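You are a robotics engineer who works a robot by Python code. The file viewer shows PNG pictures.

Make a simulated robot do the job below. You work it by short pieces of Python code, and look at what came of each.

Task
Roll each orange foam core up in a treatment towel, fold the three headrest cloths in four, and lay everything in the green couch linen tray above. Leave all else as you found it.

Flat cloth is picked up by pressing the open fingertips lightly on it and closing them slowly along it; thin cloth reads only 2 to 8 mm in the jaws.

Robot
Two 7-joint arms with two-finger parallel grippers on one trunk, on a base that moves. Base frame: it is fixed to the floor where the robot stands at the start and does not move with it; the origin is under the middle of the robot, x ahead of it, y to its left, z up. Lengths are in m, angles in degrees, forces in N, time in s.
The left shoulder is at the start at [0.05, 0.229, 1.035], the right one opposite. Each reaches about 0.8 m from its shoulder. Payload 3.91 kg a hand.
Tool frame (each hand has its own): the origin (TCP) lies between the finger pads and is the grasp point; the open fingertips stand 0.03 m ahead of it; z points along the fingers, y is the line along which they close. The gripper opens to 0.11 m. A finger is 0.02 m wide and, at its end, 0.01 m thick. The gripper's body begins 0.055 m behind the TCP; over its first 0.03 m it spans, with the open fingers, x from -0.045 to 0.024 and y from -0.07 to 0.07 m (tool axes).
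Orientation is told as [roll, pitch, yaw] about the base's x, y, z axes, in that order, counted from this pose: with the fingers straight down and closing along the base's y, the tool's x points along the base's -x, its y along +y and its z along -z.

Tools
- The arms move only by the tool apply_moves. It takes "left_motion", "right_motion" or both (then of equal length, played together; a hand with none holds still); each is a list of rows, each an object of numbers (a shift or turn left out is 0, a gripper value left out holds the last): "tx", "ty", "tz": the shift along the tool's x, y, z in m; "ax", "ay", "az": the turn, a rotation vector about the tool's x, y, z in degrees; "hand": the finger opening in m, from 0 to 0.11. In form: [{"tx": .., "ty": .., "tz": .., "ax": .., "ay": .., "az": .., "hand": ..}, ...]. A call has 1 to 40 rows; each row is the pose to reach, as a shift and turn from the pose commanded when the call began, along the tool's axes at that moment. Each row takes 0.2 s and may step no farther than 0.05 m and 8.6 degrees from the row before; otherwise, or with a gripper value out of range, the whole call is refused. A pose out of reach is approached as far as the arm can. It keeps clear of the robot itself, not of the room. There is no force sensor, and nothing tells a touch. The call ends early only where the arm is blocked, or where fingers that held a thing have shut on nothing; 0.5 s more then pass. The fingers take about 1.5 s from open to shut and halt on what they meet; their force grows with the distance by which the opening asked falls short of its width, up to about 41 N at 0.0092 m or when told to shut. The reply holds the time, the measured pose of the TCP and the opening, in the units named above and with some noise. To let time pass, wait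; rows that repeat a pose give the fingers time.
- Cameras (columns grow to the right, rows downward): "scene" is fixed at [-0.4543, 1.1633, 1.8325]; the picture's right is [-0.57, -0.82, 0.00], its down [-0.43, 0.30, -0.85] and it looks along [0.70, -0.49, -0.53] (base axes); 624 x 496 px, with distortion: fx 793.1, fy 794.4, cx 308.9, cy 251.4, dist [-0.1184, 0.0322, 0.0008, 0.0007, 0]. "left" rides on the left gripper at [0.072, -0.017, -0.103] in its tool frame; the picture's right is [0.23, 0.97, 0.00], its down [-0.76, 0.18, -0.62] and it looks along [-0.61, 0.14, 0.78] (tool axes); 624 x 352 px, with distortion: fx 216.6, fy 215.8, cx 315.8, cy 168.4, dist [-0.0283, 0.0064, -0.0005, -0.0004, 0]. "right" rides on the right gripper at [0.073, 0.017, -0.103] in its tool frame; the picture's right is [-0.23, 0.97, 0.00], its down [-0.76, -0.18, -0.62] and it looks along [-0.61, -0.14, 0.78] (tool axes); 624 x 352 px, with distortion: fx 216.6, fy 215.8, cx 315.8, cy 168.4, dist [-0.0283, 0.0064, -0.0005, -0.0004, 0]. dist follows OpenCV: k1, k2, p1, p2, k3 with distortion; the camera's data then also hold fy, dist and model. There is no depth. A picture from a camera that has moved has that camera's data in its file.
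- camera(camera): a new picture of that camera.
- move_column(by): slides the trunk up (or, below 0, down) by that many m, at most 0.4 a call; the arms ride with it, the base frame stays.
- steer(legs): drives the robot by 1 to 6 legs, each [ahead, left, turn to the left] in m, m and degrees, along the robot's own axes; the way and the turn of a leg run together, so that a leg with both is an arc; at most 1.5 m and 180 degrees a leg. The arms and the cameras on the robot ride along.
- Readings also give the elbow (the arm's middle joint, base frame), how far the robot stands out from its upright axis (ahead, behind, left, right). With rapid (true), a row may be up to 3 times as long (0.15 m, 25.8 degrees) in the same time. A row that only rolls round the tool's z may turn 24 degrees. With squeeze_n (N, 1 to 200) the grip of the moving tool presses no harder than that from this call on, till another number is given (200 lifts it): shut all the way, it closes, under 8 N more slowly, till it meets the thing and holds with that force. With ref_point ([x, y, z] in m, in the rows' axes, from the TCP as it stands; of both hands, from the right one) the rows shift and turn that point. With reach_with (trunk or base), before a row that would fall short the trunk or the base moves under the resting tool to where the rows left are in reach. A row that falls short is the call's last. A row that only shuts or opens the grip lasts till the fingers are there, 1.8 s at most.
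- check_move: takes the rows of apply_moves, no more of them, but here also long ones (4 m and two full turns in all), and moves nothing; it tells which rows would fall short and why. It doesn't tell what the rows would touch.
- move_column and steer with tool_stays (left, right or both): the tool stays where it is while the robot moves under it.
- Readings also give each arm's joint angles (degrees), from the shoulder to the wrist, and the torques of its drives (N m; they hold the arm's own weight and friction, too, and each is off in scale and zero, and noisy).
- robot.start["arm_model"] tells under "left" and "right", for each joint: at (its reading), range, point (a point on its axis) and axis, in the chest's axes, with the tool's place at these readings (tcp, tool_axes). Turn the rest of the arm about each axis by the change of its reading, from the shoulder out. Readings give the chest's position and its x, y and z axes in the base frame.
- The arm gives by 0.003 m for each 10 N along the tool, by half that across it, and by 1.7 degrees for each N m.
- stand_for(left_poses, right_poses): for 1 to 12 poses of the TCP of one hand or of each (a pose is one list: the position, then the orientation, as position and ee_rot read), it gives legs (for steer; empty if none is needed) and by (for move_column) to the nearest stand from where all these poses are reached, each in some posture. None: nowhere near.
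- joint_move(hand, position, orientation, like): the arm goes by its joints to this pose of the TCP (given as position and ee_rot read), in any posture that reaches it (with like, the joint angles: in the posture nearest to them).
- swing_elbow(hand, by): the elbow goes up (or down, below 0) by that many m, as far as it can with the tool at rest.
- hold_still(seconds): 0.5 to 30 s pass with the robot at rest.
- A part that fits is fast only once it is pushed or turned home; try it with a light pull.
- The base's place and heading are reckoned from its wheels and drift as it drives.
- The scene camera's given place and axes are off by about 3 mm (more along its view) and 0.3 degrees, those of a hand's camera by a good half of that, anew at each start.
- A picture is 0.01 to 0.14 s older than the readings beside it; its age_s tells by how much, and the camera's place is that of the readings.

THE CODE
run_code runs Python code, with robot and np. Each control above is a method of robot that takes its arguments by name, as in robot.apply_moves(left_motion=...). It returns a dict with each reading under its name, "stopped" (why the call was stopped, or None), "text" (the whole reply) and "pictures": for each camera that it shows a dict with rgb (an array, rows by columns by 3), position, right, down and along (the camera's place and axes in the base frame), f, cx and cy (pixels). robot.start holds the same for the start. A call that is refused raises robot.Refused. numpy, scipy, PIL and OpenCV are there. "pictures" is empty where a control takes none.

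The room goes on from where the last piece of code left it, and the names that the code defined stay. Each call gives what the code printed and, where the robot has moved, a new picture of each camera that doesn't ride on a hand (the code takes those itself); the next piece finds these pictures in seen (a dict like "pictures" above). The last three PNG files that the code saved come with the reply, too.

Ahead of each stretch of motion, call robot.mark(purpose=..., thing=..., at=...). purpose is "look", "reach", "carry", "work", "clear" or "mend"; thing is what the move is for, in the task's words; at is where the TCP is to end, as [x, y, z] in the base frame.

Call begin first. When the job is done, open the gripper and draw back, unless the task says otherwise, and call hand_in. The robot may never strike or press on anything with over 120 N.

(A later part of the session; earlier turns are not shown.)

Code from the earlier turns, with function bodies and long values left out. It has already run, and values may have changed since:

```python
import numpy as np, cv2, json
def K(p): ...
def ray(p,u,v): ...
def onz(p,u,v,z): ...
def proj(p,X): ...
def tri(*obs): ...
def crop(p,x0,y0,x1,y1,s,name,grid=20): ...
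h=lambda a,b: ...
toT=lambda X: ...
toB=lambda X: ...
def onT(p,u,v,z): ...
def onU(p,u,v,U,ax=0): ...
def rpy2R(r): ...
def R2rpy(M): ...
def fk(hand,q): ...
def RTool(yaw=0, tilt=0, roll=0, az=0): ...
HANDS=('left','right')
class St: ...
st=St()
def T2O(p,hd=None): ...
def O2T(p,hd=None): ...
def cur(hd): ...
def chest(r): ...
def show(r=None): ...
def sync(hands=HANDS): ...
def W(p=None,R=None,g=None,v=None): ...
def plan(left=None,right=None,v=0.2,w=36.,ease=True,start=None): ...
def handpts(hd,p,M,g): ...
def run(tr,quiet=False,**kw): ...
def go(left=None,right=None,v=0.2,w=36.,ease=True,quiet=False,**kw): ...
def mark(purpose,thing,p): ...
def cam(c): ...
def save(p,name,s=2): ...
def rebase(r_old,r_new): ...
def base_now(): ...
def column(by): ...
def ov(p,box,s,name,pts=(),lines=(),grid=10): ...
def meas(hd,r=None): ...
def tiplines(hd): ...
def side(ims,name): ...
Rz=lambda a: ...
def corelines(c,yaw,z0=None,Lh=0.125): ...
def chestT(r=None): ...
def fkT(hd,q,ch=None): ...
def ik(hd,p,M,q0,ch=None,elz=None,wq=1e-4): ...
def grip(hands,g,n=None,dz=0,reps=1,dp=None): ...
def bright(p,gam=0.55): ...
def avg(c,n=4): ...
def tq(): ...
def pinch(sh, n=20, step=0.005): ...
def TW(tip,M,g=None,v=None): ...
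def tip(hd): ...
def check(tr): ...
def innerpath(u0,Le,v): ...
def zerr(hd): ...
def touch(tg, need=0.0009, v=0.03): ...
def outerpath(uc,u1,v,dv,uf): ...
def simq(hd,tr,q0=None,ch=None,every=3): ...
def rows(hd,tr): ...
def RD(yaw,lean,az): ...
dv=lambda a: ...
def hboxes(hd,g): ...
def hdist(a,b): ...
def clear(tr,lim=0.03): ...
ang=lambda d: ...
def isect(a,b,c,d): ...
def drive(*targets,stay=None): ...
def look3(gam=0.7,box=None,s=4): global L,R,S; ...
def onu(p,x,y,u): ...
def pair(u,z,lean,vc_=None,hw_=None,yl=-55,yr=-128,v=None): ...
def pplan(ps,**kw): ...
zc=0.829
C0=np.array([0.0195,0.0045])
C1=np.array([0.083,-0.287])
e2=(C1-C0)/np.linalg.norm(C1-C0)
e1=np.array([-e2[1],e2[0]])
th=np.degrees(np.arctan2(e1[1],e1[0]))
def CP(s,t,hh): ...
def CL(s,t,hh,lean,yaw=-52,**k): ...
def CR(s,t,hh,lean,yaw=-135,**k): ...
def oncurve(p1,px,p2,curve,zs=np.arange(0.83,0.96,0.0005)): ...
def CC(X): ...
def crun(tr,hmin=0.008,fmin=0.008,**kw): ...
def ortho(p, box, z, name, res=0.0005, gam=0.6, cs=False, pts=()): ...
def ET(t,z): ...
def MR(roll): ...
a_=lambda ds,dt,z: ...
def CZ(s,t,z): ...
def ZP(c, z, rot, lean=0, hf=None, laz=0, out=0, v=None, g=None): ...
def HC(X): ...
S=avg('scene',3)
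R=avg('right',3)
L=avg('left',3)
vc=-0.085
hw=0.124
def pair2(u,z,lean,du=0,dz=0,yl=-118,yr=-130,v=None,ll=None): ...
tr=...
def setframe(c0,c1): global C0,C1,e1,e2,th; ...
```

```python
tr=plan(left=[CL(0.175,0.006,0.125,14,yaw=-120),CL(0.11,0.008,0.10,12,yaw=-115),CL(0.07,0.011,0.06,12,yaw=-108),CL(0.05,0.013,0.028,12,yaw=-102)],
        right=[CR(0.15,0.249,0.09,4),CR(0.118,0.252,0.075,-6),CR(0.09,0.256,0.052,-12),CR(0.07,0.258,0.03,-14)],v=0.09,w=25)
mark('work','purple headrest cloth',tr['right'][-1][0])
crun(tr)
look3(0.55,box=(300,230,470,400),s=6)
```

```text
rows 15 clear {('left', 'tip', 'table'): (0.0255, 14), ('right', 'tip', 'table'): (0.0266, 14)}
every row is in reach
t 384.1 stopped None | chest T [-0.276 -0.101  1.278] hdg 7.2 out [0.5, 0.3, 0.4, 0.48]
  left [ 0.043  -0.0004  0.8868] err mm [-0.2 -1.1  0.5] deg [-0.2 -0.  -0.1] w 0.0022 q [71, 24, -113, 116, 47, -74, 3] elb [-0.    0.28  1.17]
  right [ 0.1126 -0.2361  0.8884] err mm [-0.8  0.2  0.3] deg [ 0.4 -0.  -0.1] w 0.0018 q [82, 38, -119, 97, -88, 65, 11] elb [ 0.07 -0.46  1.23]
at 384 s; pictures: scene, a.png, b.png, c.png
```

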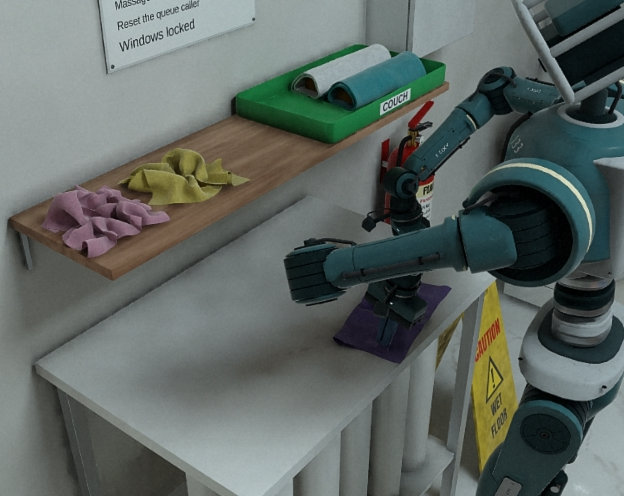

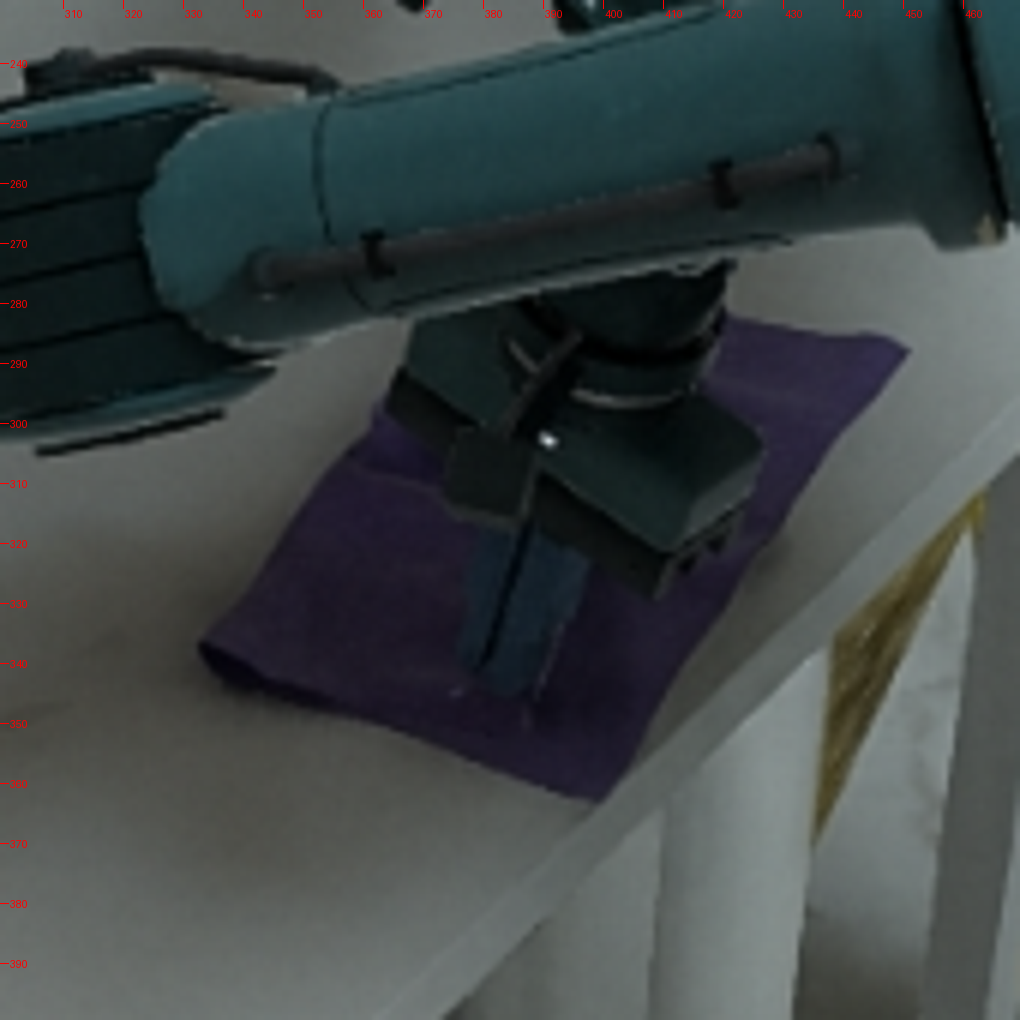

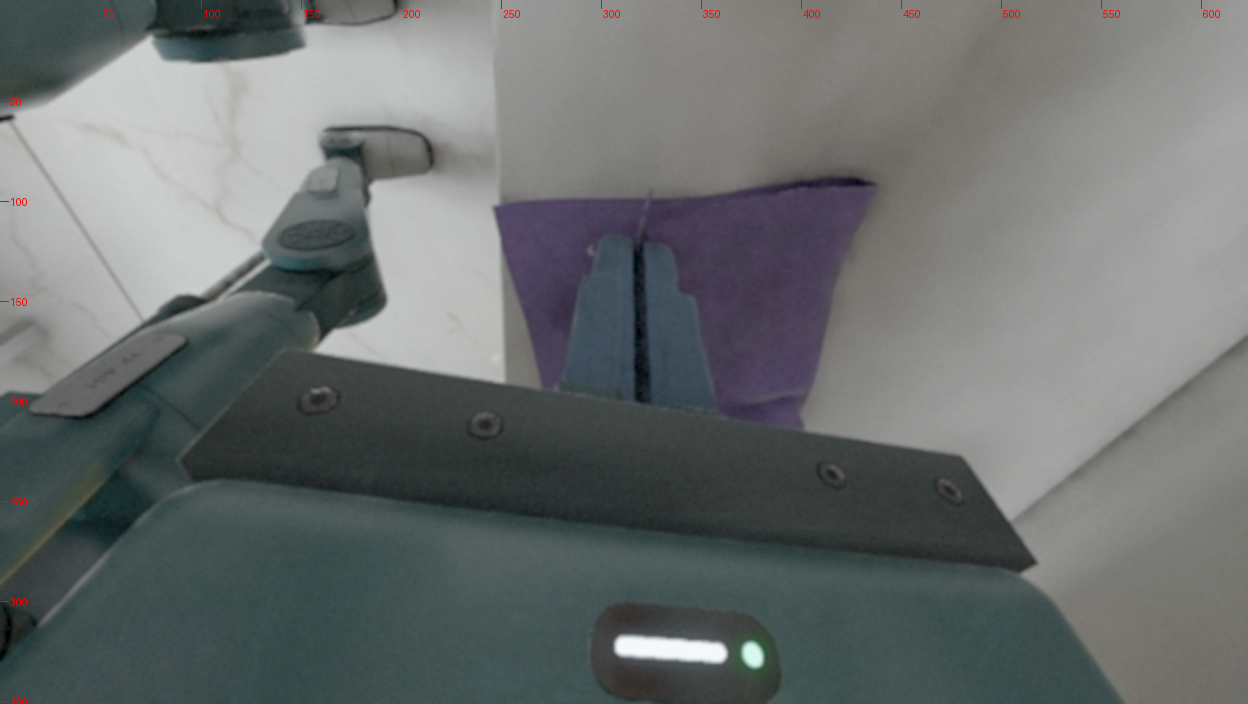

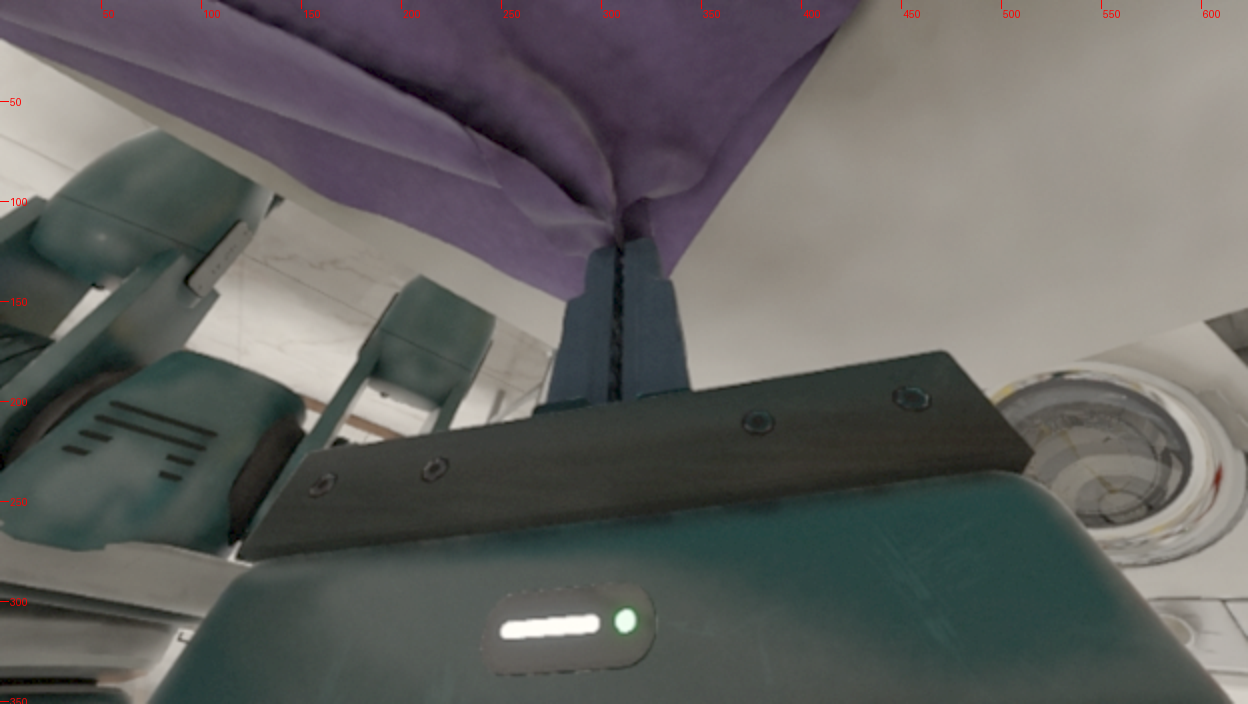

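```python
print('fold S',[CC(onz(S,*px,zc+0.005)).tolist() for px in [(332.3,337),(341,328),(349,315),(358,305),(362,298)]])
print('fold L',[CC(onz(L,*px,zc+0.005)).tolist() for px in [(438,92),(420,125),(408,175),(400,205)]], 'corner',CC(onz(L,247,103,zc)))
for hh in (0.01,0.02,0.03): print('T edge R',hh,[CC(onz(R,*px,zc+hh)).tolist() for px in [(0,13),(80,40),(150,63),(200,78),(250,94)]])
print('B edge R',[CC(onz(R,*px,zc)).tolist() for px in [(20,30),(100,68),(165,100),(230,123),(283,150)]])
ov(bright(S,0.45),(365,320,415,370),16,'a.png'); ov(bright(L,0.45),(240,80,400,200),6,'b.png')
```

```text
fold S [[0.152, 0.006, 0.005], [0.15, 0.041, 0.005], [0.155, 0.09, 0.005], [0.154, 0.132, 0.005], [0.158, 0.159, 0.005]]
fold L [[0.158, -0.001, 0.005], [0.152, 0.029, 0.005], [0.159, 0.09, 0.005], [0.164, 0.14, 0.005]] corner [0.005 0.001 0.   ]
T edge R 0.01 [[0.015, 0.051, 0.01], [0.026, 0.095, 0.01], [0.037, 0.139, 0.01], [0.047, 0.172, 0.01], [0.056, 0.207, 0.01]]
T edge R 0.02 [[0.026, 0.063, 0.02], [0.036, 0.105, 0.02], [0.047, 0.145, 0.02], [0.055, 0.176, 0.02], [0.064, 0.208, 0.02]]
T edge R 0.03 [[0.037, 0.076, 0.03], [0.047, 0.114, 0.03], [0.056, 0.151, 0.03], [0.064, 0.179, 0.03], [0.072, 0.209, 0.03]]
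B edge R [[-0.003, 0.046, 0.0], [-0.002, 0.096, 0.0], [-0.003, 0.144, 0.0], [0.008, 0.2, 0.0], [0.007, 0.253, 0.0]]
at 384 s; pictures: a.png, b.png
```

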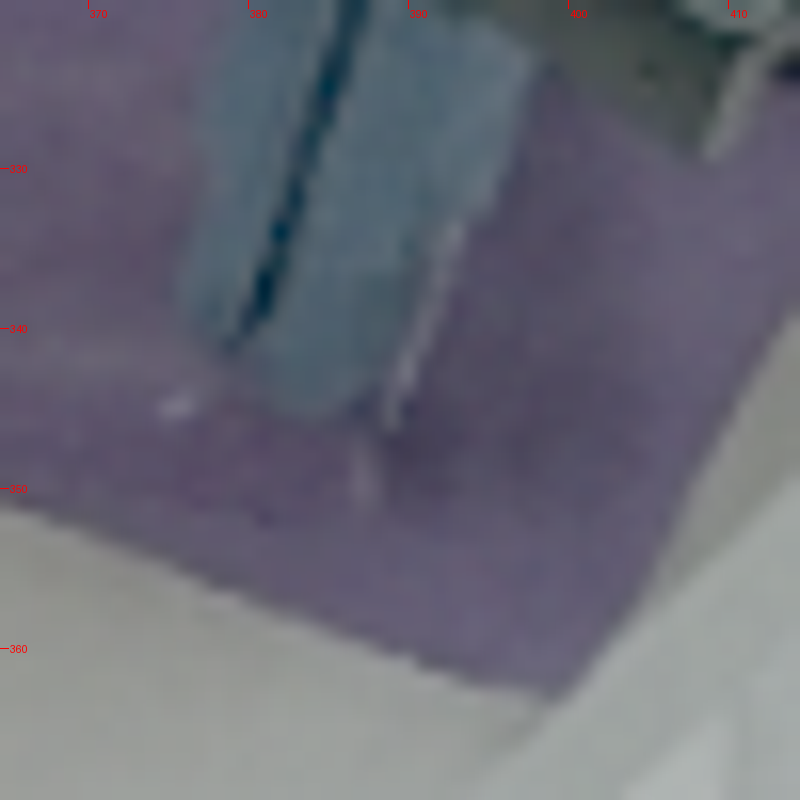

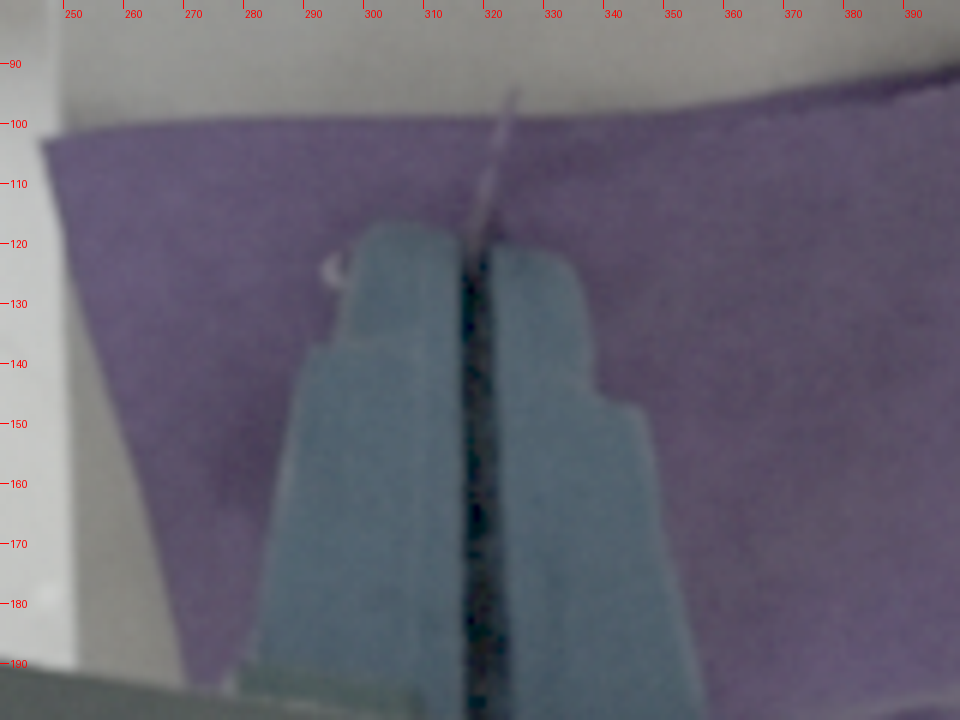

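```python
tr=plan(left=[CL(0.053,0.013,0.012,14,yaw=-102)],right=[CR(0.068,0.259,0.014,-13)],v=0.04,w=25)
crun(tr,quiet=True)
Ml=RD(th,0,0); Mr=RD(th-180,0.4,th-90)
mark('clear','purple headrest cloth',CP(0.15,0.148,0.09))
tr=plan(left=[CL(0.049,0.013,0.014,14,yaw=-102,g=0.018),CL(0.045,0.008,0.055,8,yaw=-92,g=0.026),CL(0.02,0.03,0.08,0,yaw=-45,g=0.032),TW(CP(0.0,0.115,0.065),Ml,g=0.036)],
        right=[CR(0.068,0.259,0.016,-13,g=0.018),CR(0.07,0.259,0.057,-8,yaw=-140,g=0.028),CR(0.115,0.21,0.075,0,yaw=-165,g=0.04),TW(CP(0.15,0.148,0.06),Mr,g=0.05)],v=0.14,w=45)
crun(tr)
S=avg('scene',3);R=avg('right',4);L=avg('left',4)
ortho(R,(-0.02,0.24,-0.31,0.06),zc+0.004,'a.png',res=0.0004,gam=0.5);ortho(L,(-0.02,0.24,-0.31,0.06),zc+0.001,'b.png',res=0.0004,gam=0.45);ov(bright(S,0.55),(320,255,460,370),8,'c.png')
```

```text
rows 4 clear {('left', 'tip', 'table'): (0.0091, 3), ('right', 'tip', 'table'): (0.0108, 3)}
every row is in reach
rows 16 clear {('left', 'tip', 'table'): (0.0086, 0), ('right', 'tip', 'table'): (0.0106, 0), 'hands': (0.0386, 12)}
every row is in reach
t 388.9 stopped None | chest T [-0.276 -0.101  1.278] hdg 7.2 out [0.55, 0.3, 0.31, 0.39]
  left [ 0.0158 -0.107   0.9244] err mm [ 0.4 -0.2  0.4] deg [0.1 0.3 0.2] w 0.0353 q [57, 9, -91, 106, 57, -93, 98] elb [-0.    0.19  1.11]
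  right [ 0.1689 -0.1171  0.9202] err mm [ 0.3 -0.7  1.2] deg [0.2 0.  0.2] w 0.0508 q [84, 21, -113, 88, -96, 65, 69] elb [ 0.11 -0.38  1.24]
at 389 s; pictures: scene, a.png, b.png, c.png
```

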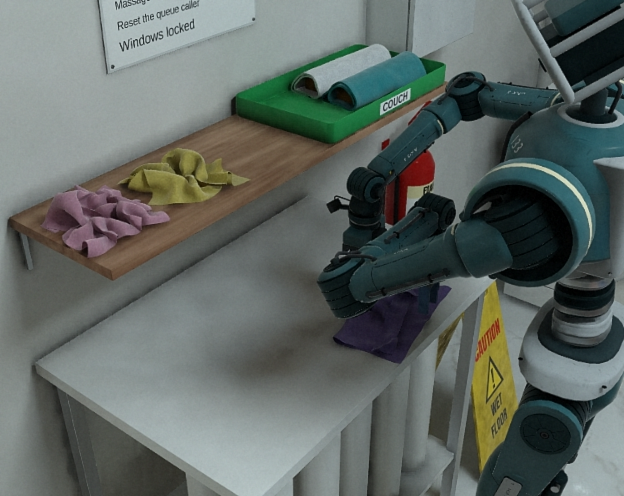

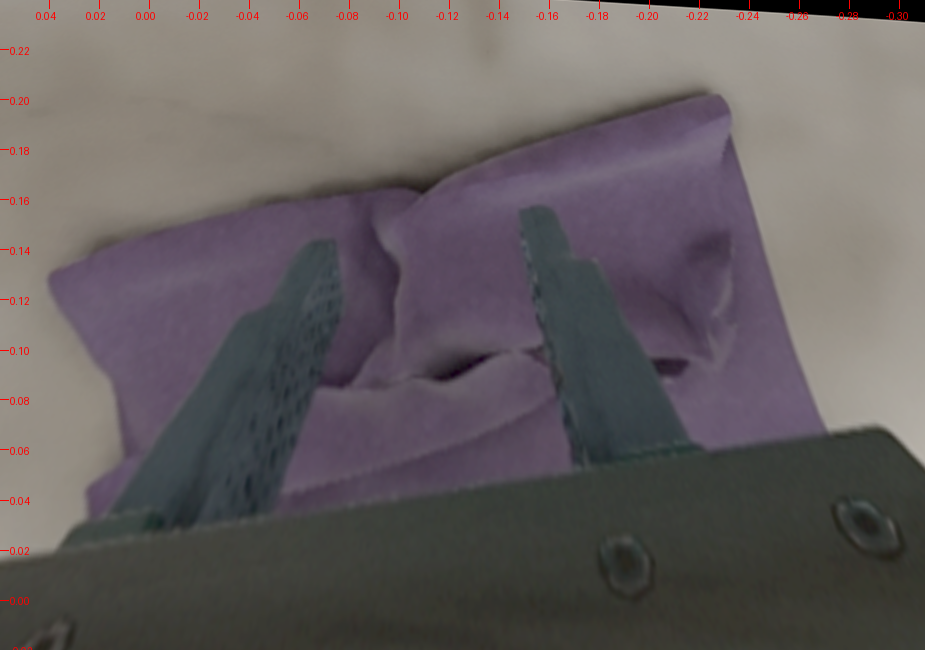

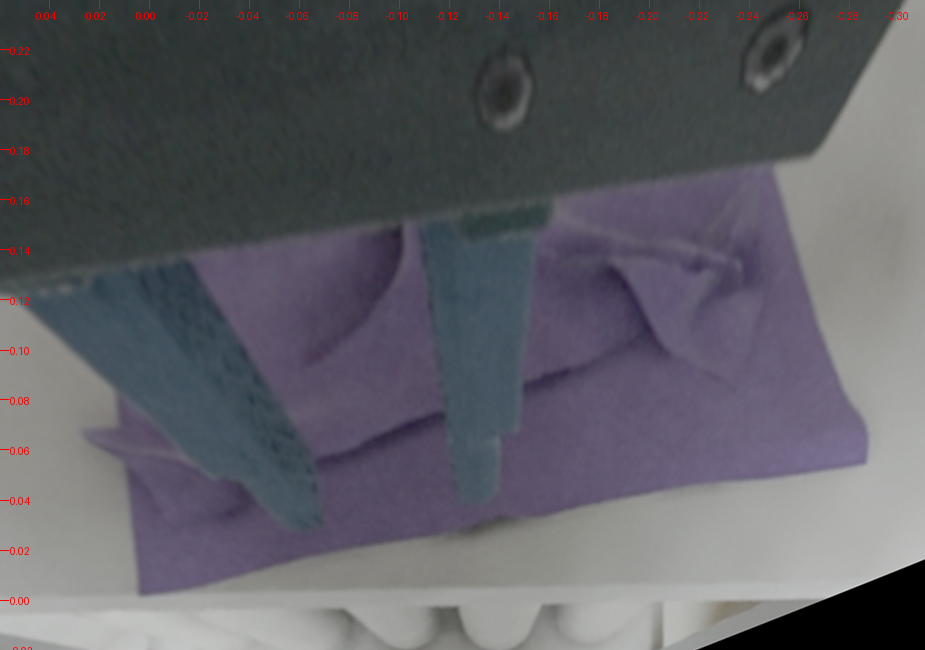

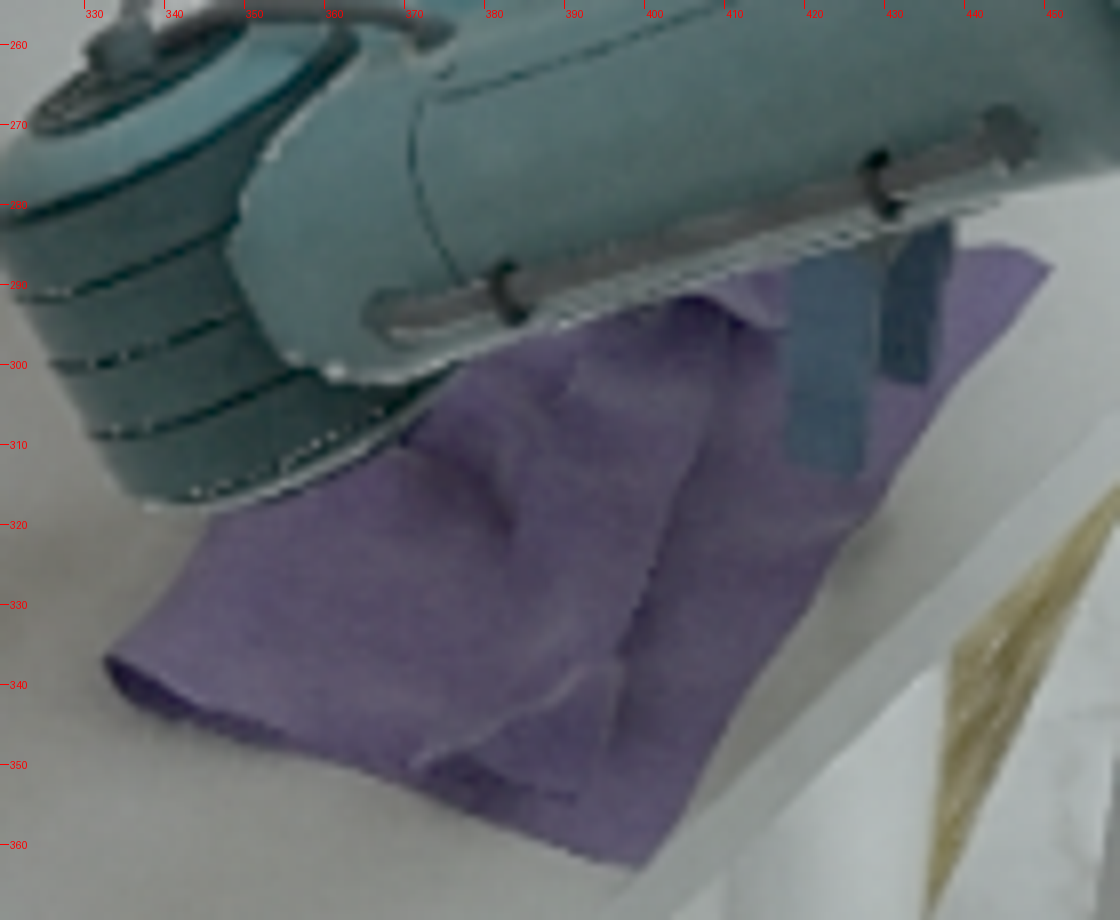

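```python
Mr=RD(-135+th,0.4,th-45)
mark('mend','purple headrest cloth',(0.097,-0.222,0.855))
tr=plan(left=[TW(CP(0.0,0.07,0.065),Ml)],right=[TW((0.105,-0.225,0.875),Mr,g=0.03)],v=0.12,w=42)
crun(tr)
S=avg('scene',3);R=avg('right',4);L=avg('left',4)
ortho(R,(0.03,0.17,-0.30,-0.15),zc+0.004,'a.png',res=0.00017,gam=0.5);ortho(L,(0.03,0.17,-0.30,-0.15),zc+0.004,'b.png',res=0.00017,gam=0.45)
```

```text
rows 7 clear {'hands': (-0.0025, 3)}
every row is in reach
Traceback (most recent call last):
  File "code138", line 4, in <module>
    crun(tr)
    ~~~~^^^^
  File "code103", line 4, in crun
    if cl.get('hands',(1,))[0]<hmin: raise RuntimeError('hands too close')
                                     ^^^^^^^^^^^^^^^^^^^^^^^^^^^^^^^^^^^^^
RuntimeError: hands too close
at 389 s; pictures: scene
```

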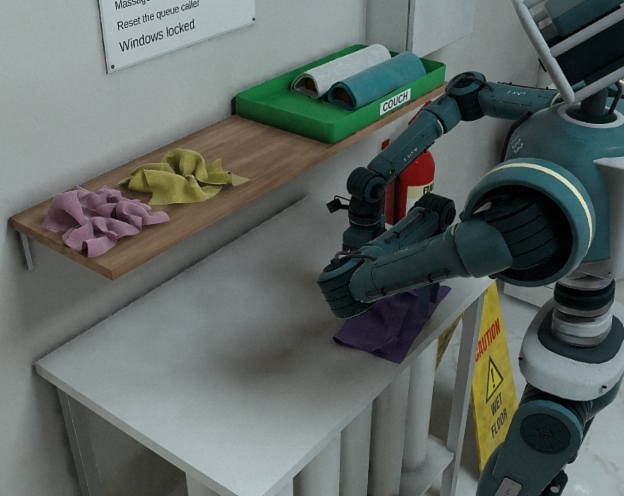

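```python
tr=plan(left=[TW(CP(0.0,0.075,0.065),Ml),TW(CP(0.0,0.055,0.065),Ml)],right=[TW((0.16,-0.185,0.885),RD(-155,0,0)),TW((0.105,-0.225,0.875),Mr,g=0.03)],v=0.12,w=42)
crun(tr)
S=avg('scene',3);R=avg('right',4);L=avg('left',4)
ortho(R,(0.03,0.17,-0.30,-0.15),zc+0.004,'a.png',res=0.00017,gam=0.5);ortho(L,(0.03,0.17,-0.30,-0.15),zc+0.004,'b.png',res=0.00017,gam=0.45)
```

```text
rows 8 clear {'hands': (0.0306, 3)}
every row is in reach
t 391.0 stopped None | chest T [-0.276 -0.101  1.278] hdg 7.2 out [0.46, 0.3, 0.37, 0.49]
  left [ 0.0067 -0.0473  0.9235] err mm [ 0.4  0.2 -0.5] deg [0.1 0.2 0.1] w 0.0353 q [57, 20, -92, 116, 57, -92, 97] elb [-0.02  0.25  1.12]
  right [ 0.1045 -0.2257  0.9051] err mm [-0.3 -0.9  0.1] deg [ 0.2 -0.  -0.1] w 0.0299 q [87, 40, -123, 111, -107, 58, 30] elb [ 0.07 -0.48  1.25]
at 391 s; pictures: scene, a.png, b.png
```

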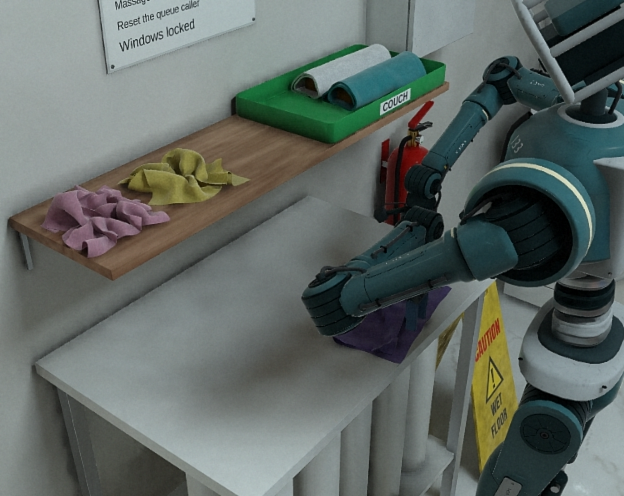

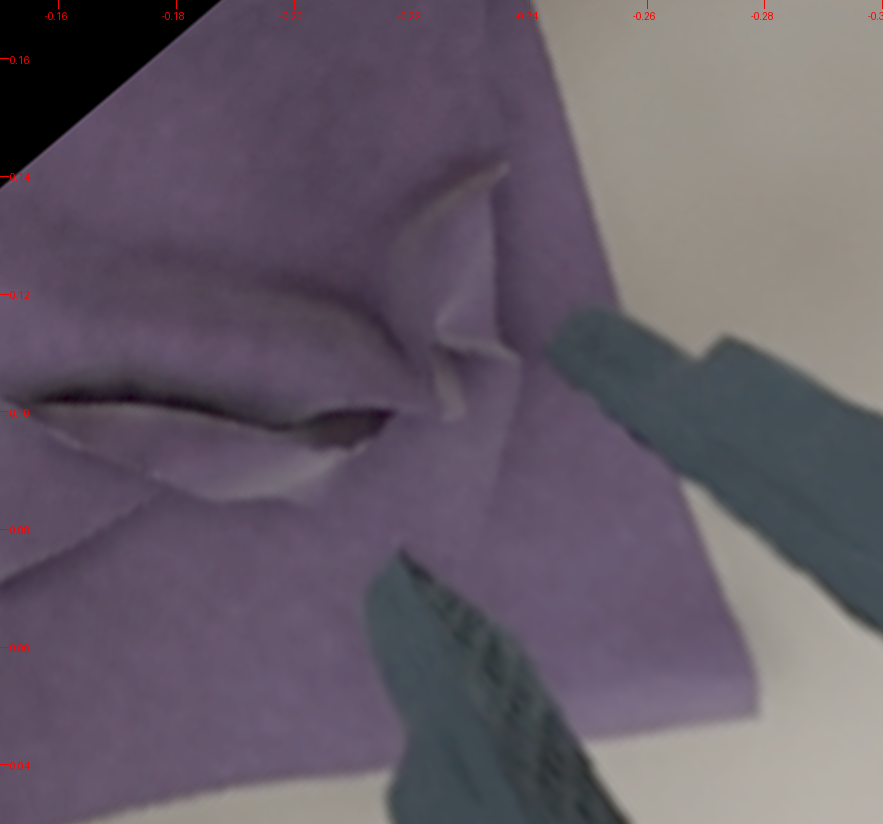

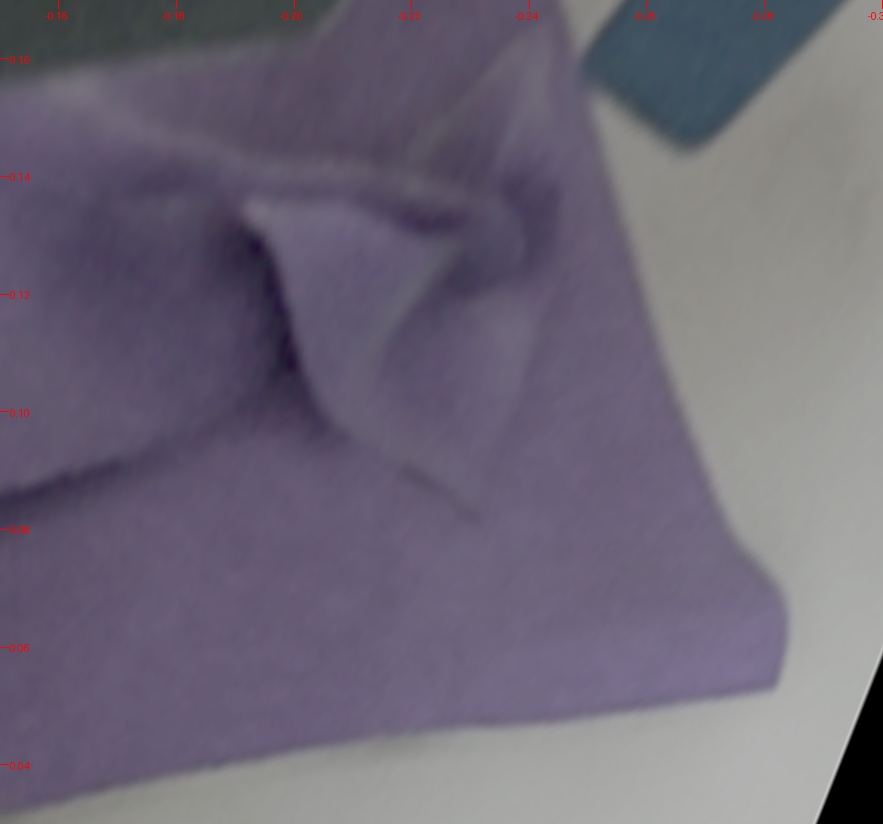

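```python
bis=25; Pc=np.array([0.0935,-0.2205]); Mr=RD(bis-180,0.4,bis-90)
go(right=[TW(np.r_[Pc,0.842],Mr,g=0.022,v=0.06),TW(np.r_[Pc,0.8215],Mr,v=0.03)],quiet=True,w=42)
print('press',round(zerr('right')*1000,1),meas('right')[0].round(4))
pinch({'right':np.r_[np.array(dv(bis-90))[:2]*0.0052,0]},n=20,step=0.0056)
if st.r['right_grip_width']>0.0011:
    mark('work','purple headrest cloth',(0.08,-0.265,0.865))
    t0=tip('right')
    crun(plan(right=[TW(t0+[-0.002,-0.003,0.014],Mr,v=0.04),TW((0.076,-0.268,0.840),RD(-135,0,0),v=0.05)]))
R=avg('right',4);L=avg('left',4)
ortho(R,(0.0,0.22,-0.31,-0.05),zc+0.004,'a.png',res=0.0003,gam=0.5);ortho(L,(0.0,0.22,-0.31,0.03),zc+0.004,'b.png',res=0.0003,gam=0.45)
```

```text
press 3.1 [ 0.0939 -0.2207  0.8546]
t 394.6 stopped None | chest T [-0.277 -0.101  1.278] hdg 7.2 out [0.46, 0.3, 0.37, 0.48]
  left [ 0.0058 -0.0474  0.9238] err mm [-0.4  0.  -0.2] deg [0.1 0.2 0.1] w 0.0353 q [57, 20, -92, 116, 57, -92, 97] elb [-0.02  0.25  1.12]
  right [ 0.0963 -0.2241  0.8547] err mm [0.7 0.9 3.2] deg [ 0.6 -0.4  0.1] w 0.0018 q [78, 38, -122, 106, -114, 56, 60] elb [ 0.07 -0.47  1.22]
rows 8 clear {('right', 'tip', 'table'): (-0.0031, 0), ('right', 'fing', 'table'): (0.0268, 0), 'hands': (0.0483, 0)}
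every row is in reach
t 396.7 stopped None | chest T [-0.276 -0.101  1.278] hdg 7.2 out [0.43, 0.3, 0.37, 0.52]
  left [ 0.0062 -0.0476  0.9237] err mm [-0.1 -0.1 -0.3] deg [0.1 0.2 0.2] w 0.0353 q [57, 20, -92, 116, 57, -92, 97] elb [-0.02  0.25  1.11]
  right [ 0.0759 -0.2685  0.8702] err mm [-0.1 -0.5  0.2] deg [ 0.4 -0.2  0. ] w 0.0018 q [80, 48, -124, 114, -116, 57, 38] elb [ 0.04 -0.51  1.23]
at 397 s; pictures: scene, a.png, b.png
```

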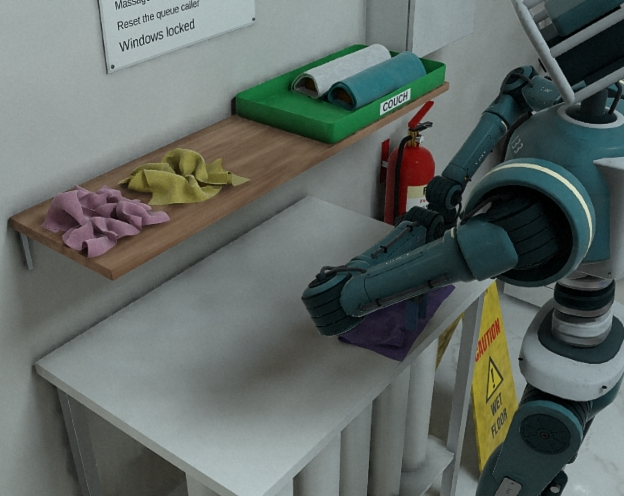

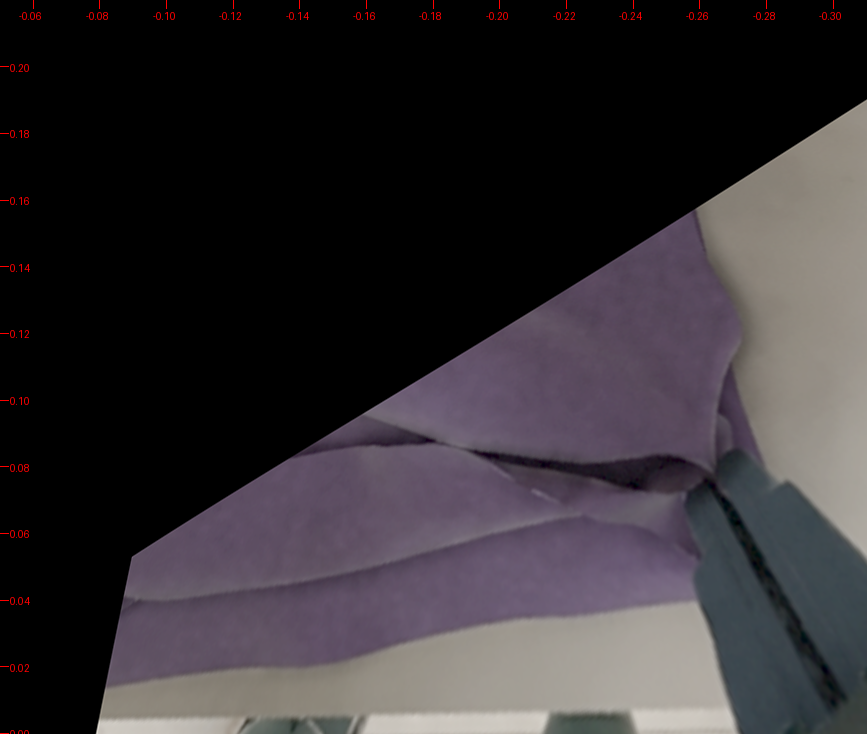

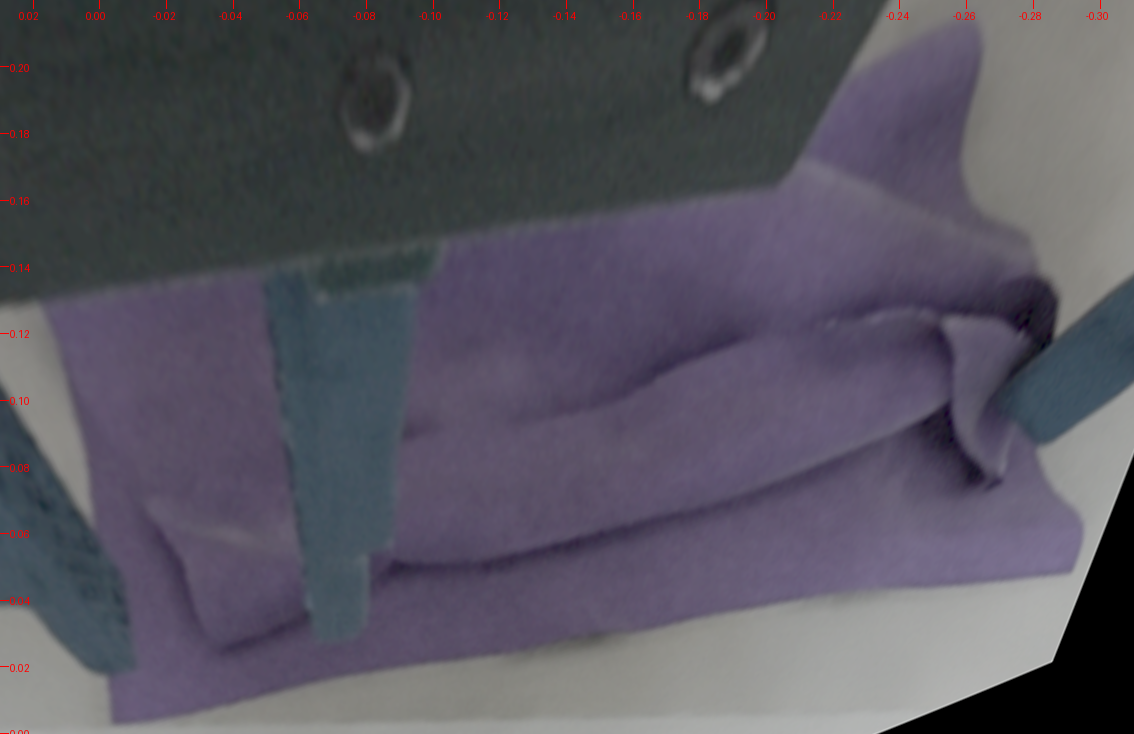

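```python
t0=tip('right'); M0=cur('right')[1]; Mr=RD(th-180,0.4,th-90)
mark('reach','purple headrest cloth',CP(0.14,0.15,0.06))
tr=plan(left=[W(),W(),TW(CP(0.0,0.07,0.06),Ml),TW(CP(0.0,0.135,0.045),Ml,g=0.036)],
        right=[TW(t0+[-0.003,0.002,-0.002],M0,g=0.018),TW(t0+[0,0,0.04],M0,g=0.026),TW((0.155,-0.2,0.89),RD(-160,0,0),g=0.04),TW(CP(0.145,0.15,0.05),Mr,g=0.05)],v=0.13,w=45)
crun(tr)
S=avg('scene',3);R=avg('right',4);L=avg('left',4)
ortho(R,(-0.02,0.24,-0.31,0.06),zc+0.004,'a.png',res=0.0004,gam=0.5);ortho(L,(-0.02,0.2,-0.31,0.06),zc+0.001,'b.png',res=0.0004,gam=0.45)
```

```text
rows 12 clear {('right', 'tip', 'table'): (0.0095, 0), 'hands': (0.0321, 8)}
every row is in reach
t 399.4 stopped None | chest T [-0.276 -0.101  1.278] hdg 7.2 out [0.55, 0.3, 0.3, 0.4]
  left [ 0.0179 -0.127   0.9042] err mm [-0.4 -0.4  0.2] deg [0.1 0.4 0.2] w 0.0353 q [55, 5, -92, 101, 55, -92, 97] elb [-0.    0.17  1.1 ]
  right [ 0.1632 -0.1192  0.9103] err mm [-0.7 -0.   1.3] deg [ 0.3 -0.3 -0. ] w 0.0486 q [80, 22, -110, 89, -100, 66, 70] elb [ 0.1  -0.38  1.22]
at 399 s; pictures: scene, a.png, b.png
```

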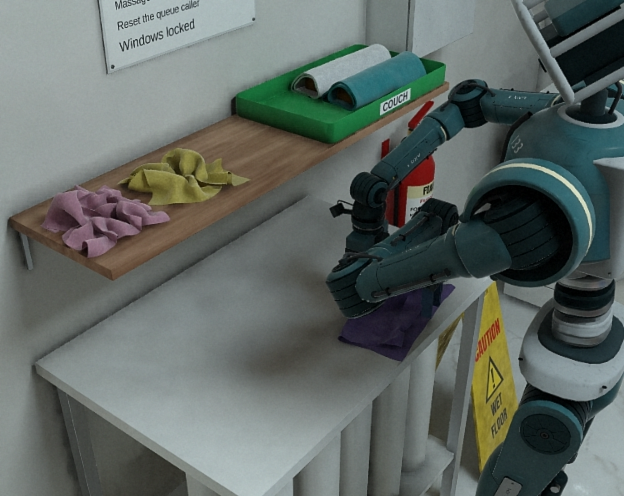

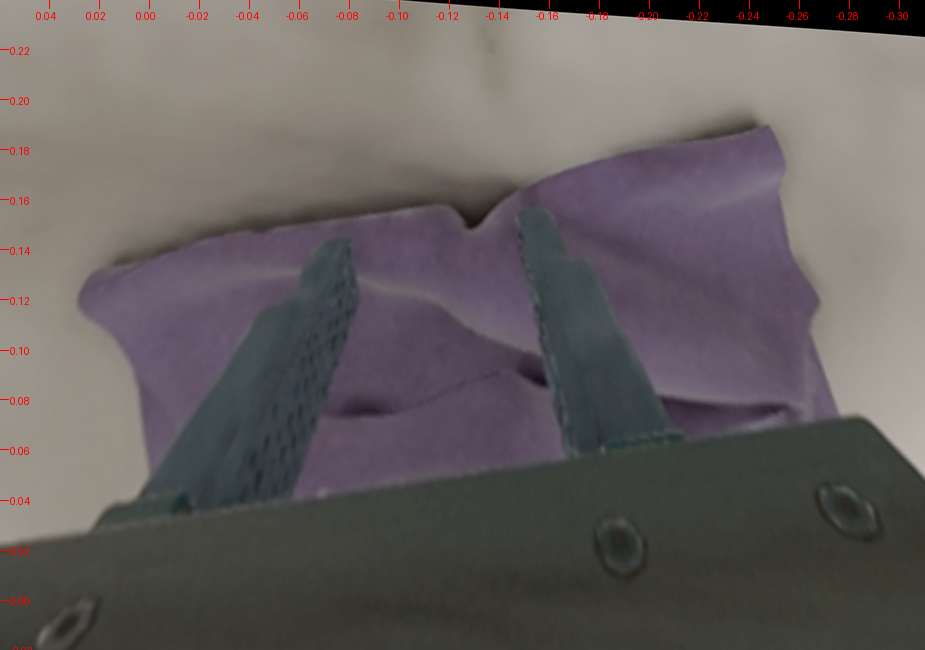

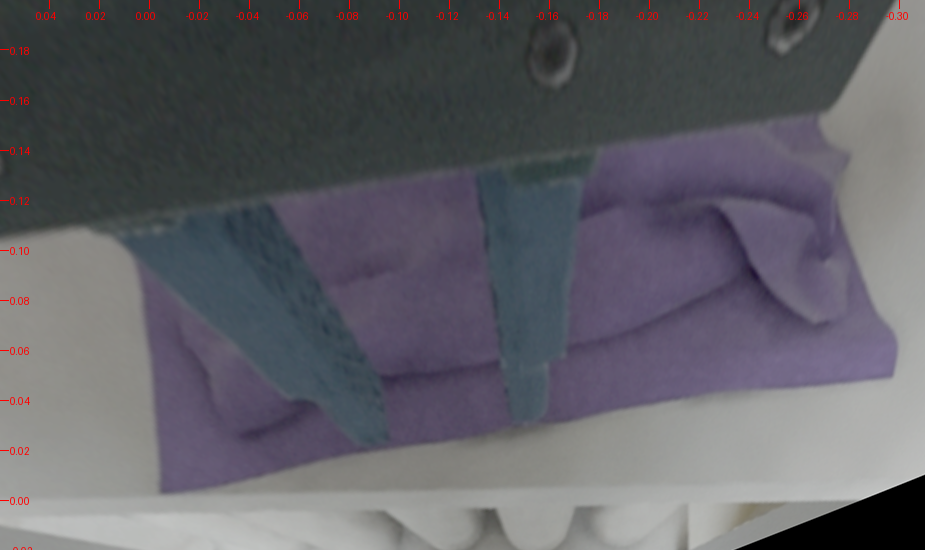

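```python
Ml=RD(-38,0,0); Mr=RD(-135,0.4,-45)
mark('mend','purple headrest cloth',(0.058,-0.272,0.855))
tr=plan(left=[TW((0.02,-0.06,0.88),RD(-12,0,0)),TW((0.024,-0.019,0.865),Ml,g=0.027)],right=[TW((0.135,-0.215,0.885),RD(-155,0,0)),TW((0.06,-0.272,0.868),Mr,g=0.027)],v=0.13,w=45)
crun(tr)
R=avg('right',4);L=avg('left',4)
ortho(R,(0.01,0.13,-0.32,-0.19),zc+0.002,'a.png',res=0.00017,gam=0.5);ortho(L,(-0.02,0.1,-0.09,0.04),zc+0.001,'b.png',res=0.00017,gam=0.45)
```

```text
rows 9 clear {'hands': (0.0236, 3)}
every row is in reach
t 401.7 stopped None | chest T [-0.276 -0.101  1.277] hdg 7.2 out [0.42, 0.3, 0.4, 0.53]
  left [ 0.0237 -0.0189  0.8947] err mm [-0.3  0.1 -0.3] deg [0.  0.  0.1] w 0.0277 q [63, 24, -100, 113, 59, -81, 48] elb [-0.01  0.27  1.14]
  right [ 0.0595 -0.2721  0.8986] err mm [-0.3 -0.2  0.6] deg [ 0.1 -0.4  0.1] w 0.0284 q [84, 51, -124, 121, -117, 60, 41] elb [ 0.03 -0.53  1.24]
at 402 s; pictures: scene, a.png, b.png
```

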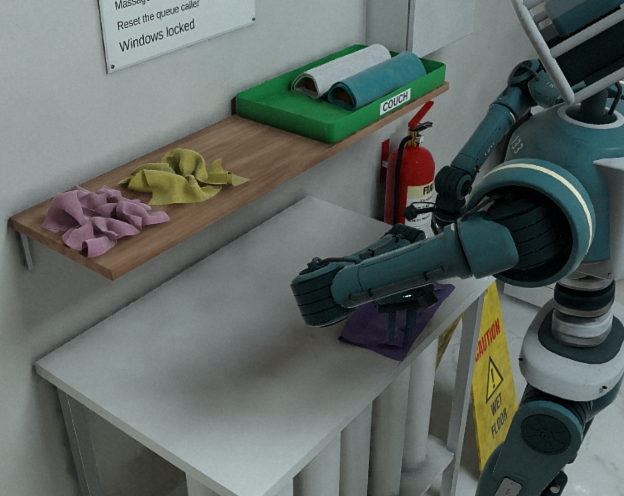

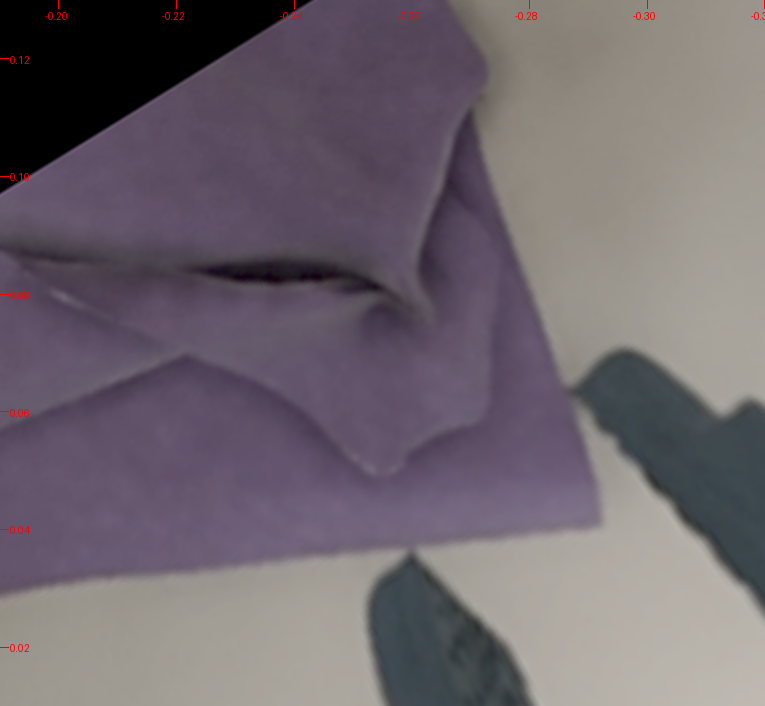

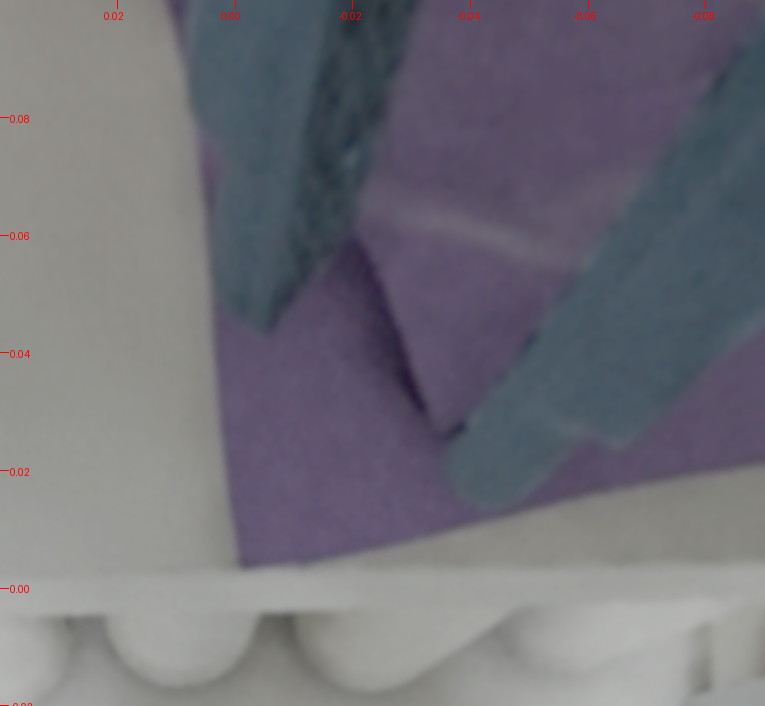

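```python
Pl=np.array([0.0215,-0.0158]); Pr=np.array([0.0555,-0.2735])
Mr=RD(-128,0.4,-38)
tr=plan(left=[W(),TW(np.r_[Pl,0.85],Ml,g=0.025),W(),TW(np.r_[Pl,0.838],Ml),TW(np.r_[Pl,0.8228],Ml,v=0.03)],
        right=[TW((0.043,-0.292,0.848),Mr,g=0.008),TW((0.044,-0.289,0.8285),Mr,v=0.05),TW((0.066,-0.261,0.8285),Mr,v=0.05),TW(np.r_[Pr,0.833],Mr,g=0.025,v=0.05),TW(np.r_[Pr,0.821],Mr,v=0.03)],v=0.08)
crun(tr,quiet=True)
print('press',{hd:(round(zerr(hd)*1000,1),meas(hd)[0].round(4)) for hd in HANDS})
R=avg('right',3);L=avg('left',3)
ov(bright(R,0.5),(220,40,400,200),5,'a.png');ov(bright(L,0.5),(230,40,410,200),5,'b.png')
```

```text
rows 13 clear {('left', 'tip', 'table'): (-0.0062, 12), ('left', 'fing', 'table'): (0.0238, 12), ('right', 'tip', 'table'): (-0.0082, 12), ('right', 'fing', 'table'): (0.0218, 12)}
every row is in reach
press {'left': (np.float64(3.0), array([ 0.0215, -0.0158,  0.8558])), 'right': (np.float64(2.6), array([ 0.0551, -0.2736,  0.8536]))}
at 405 s; pictures: scene, a.png, b.png
```

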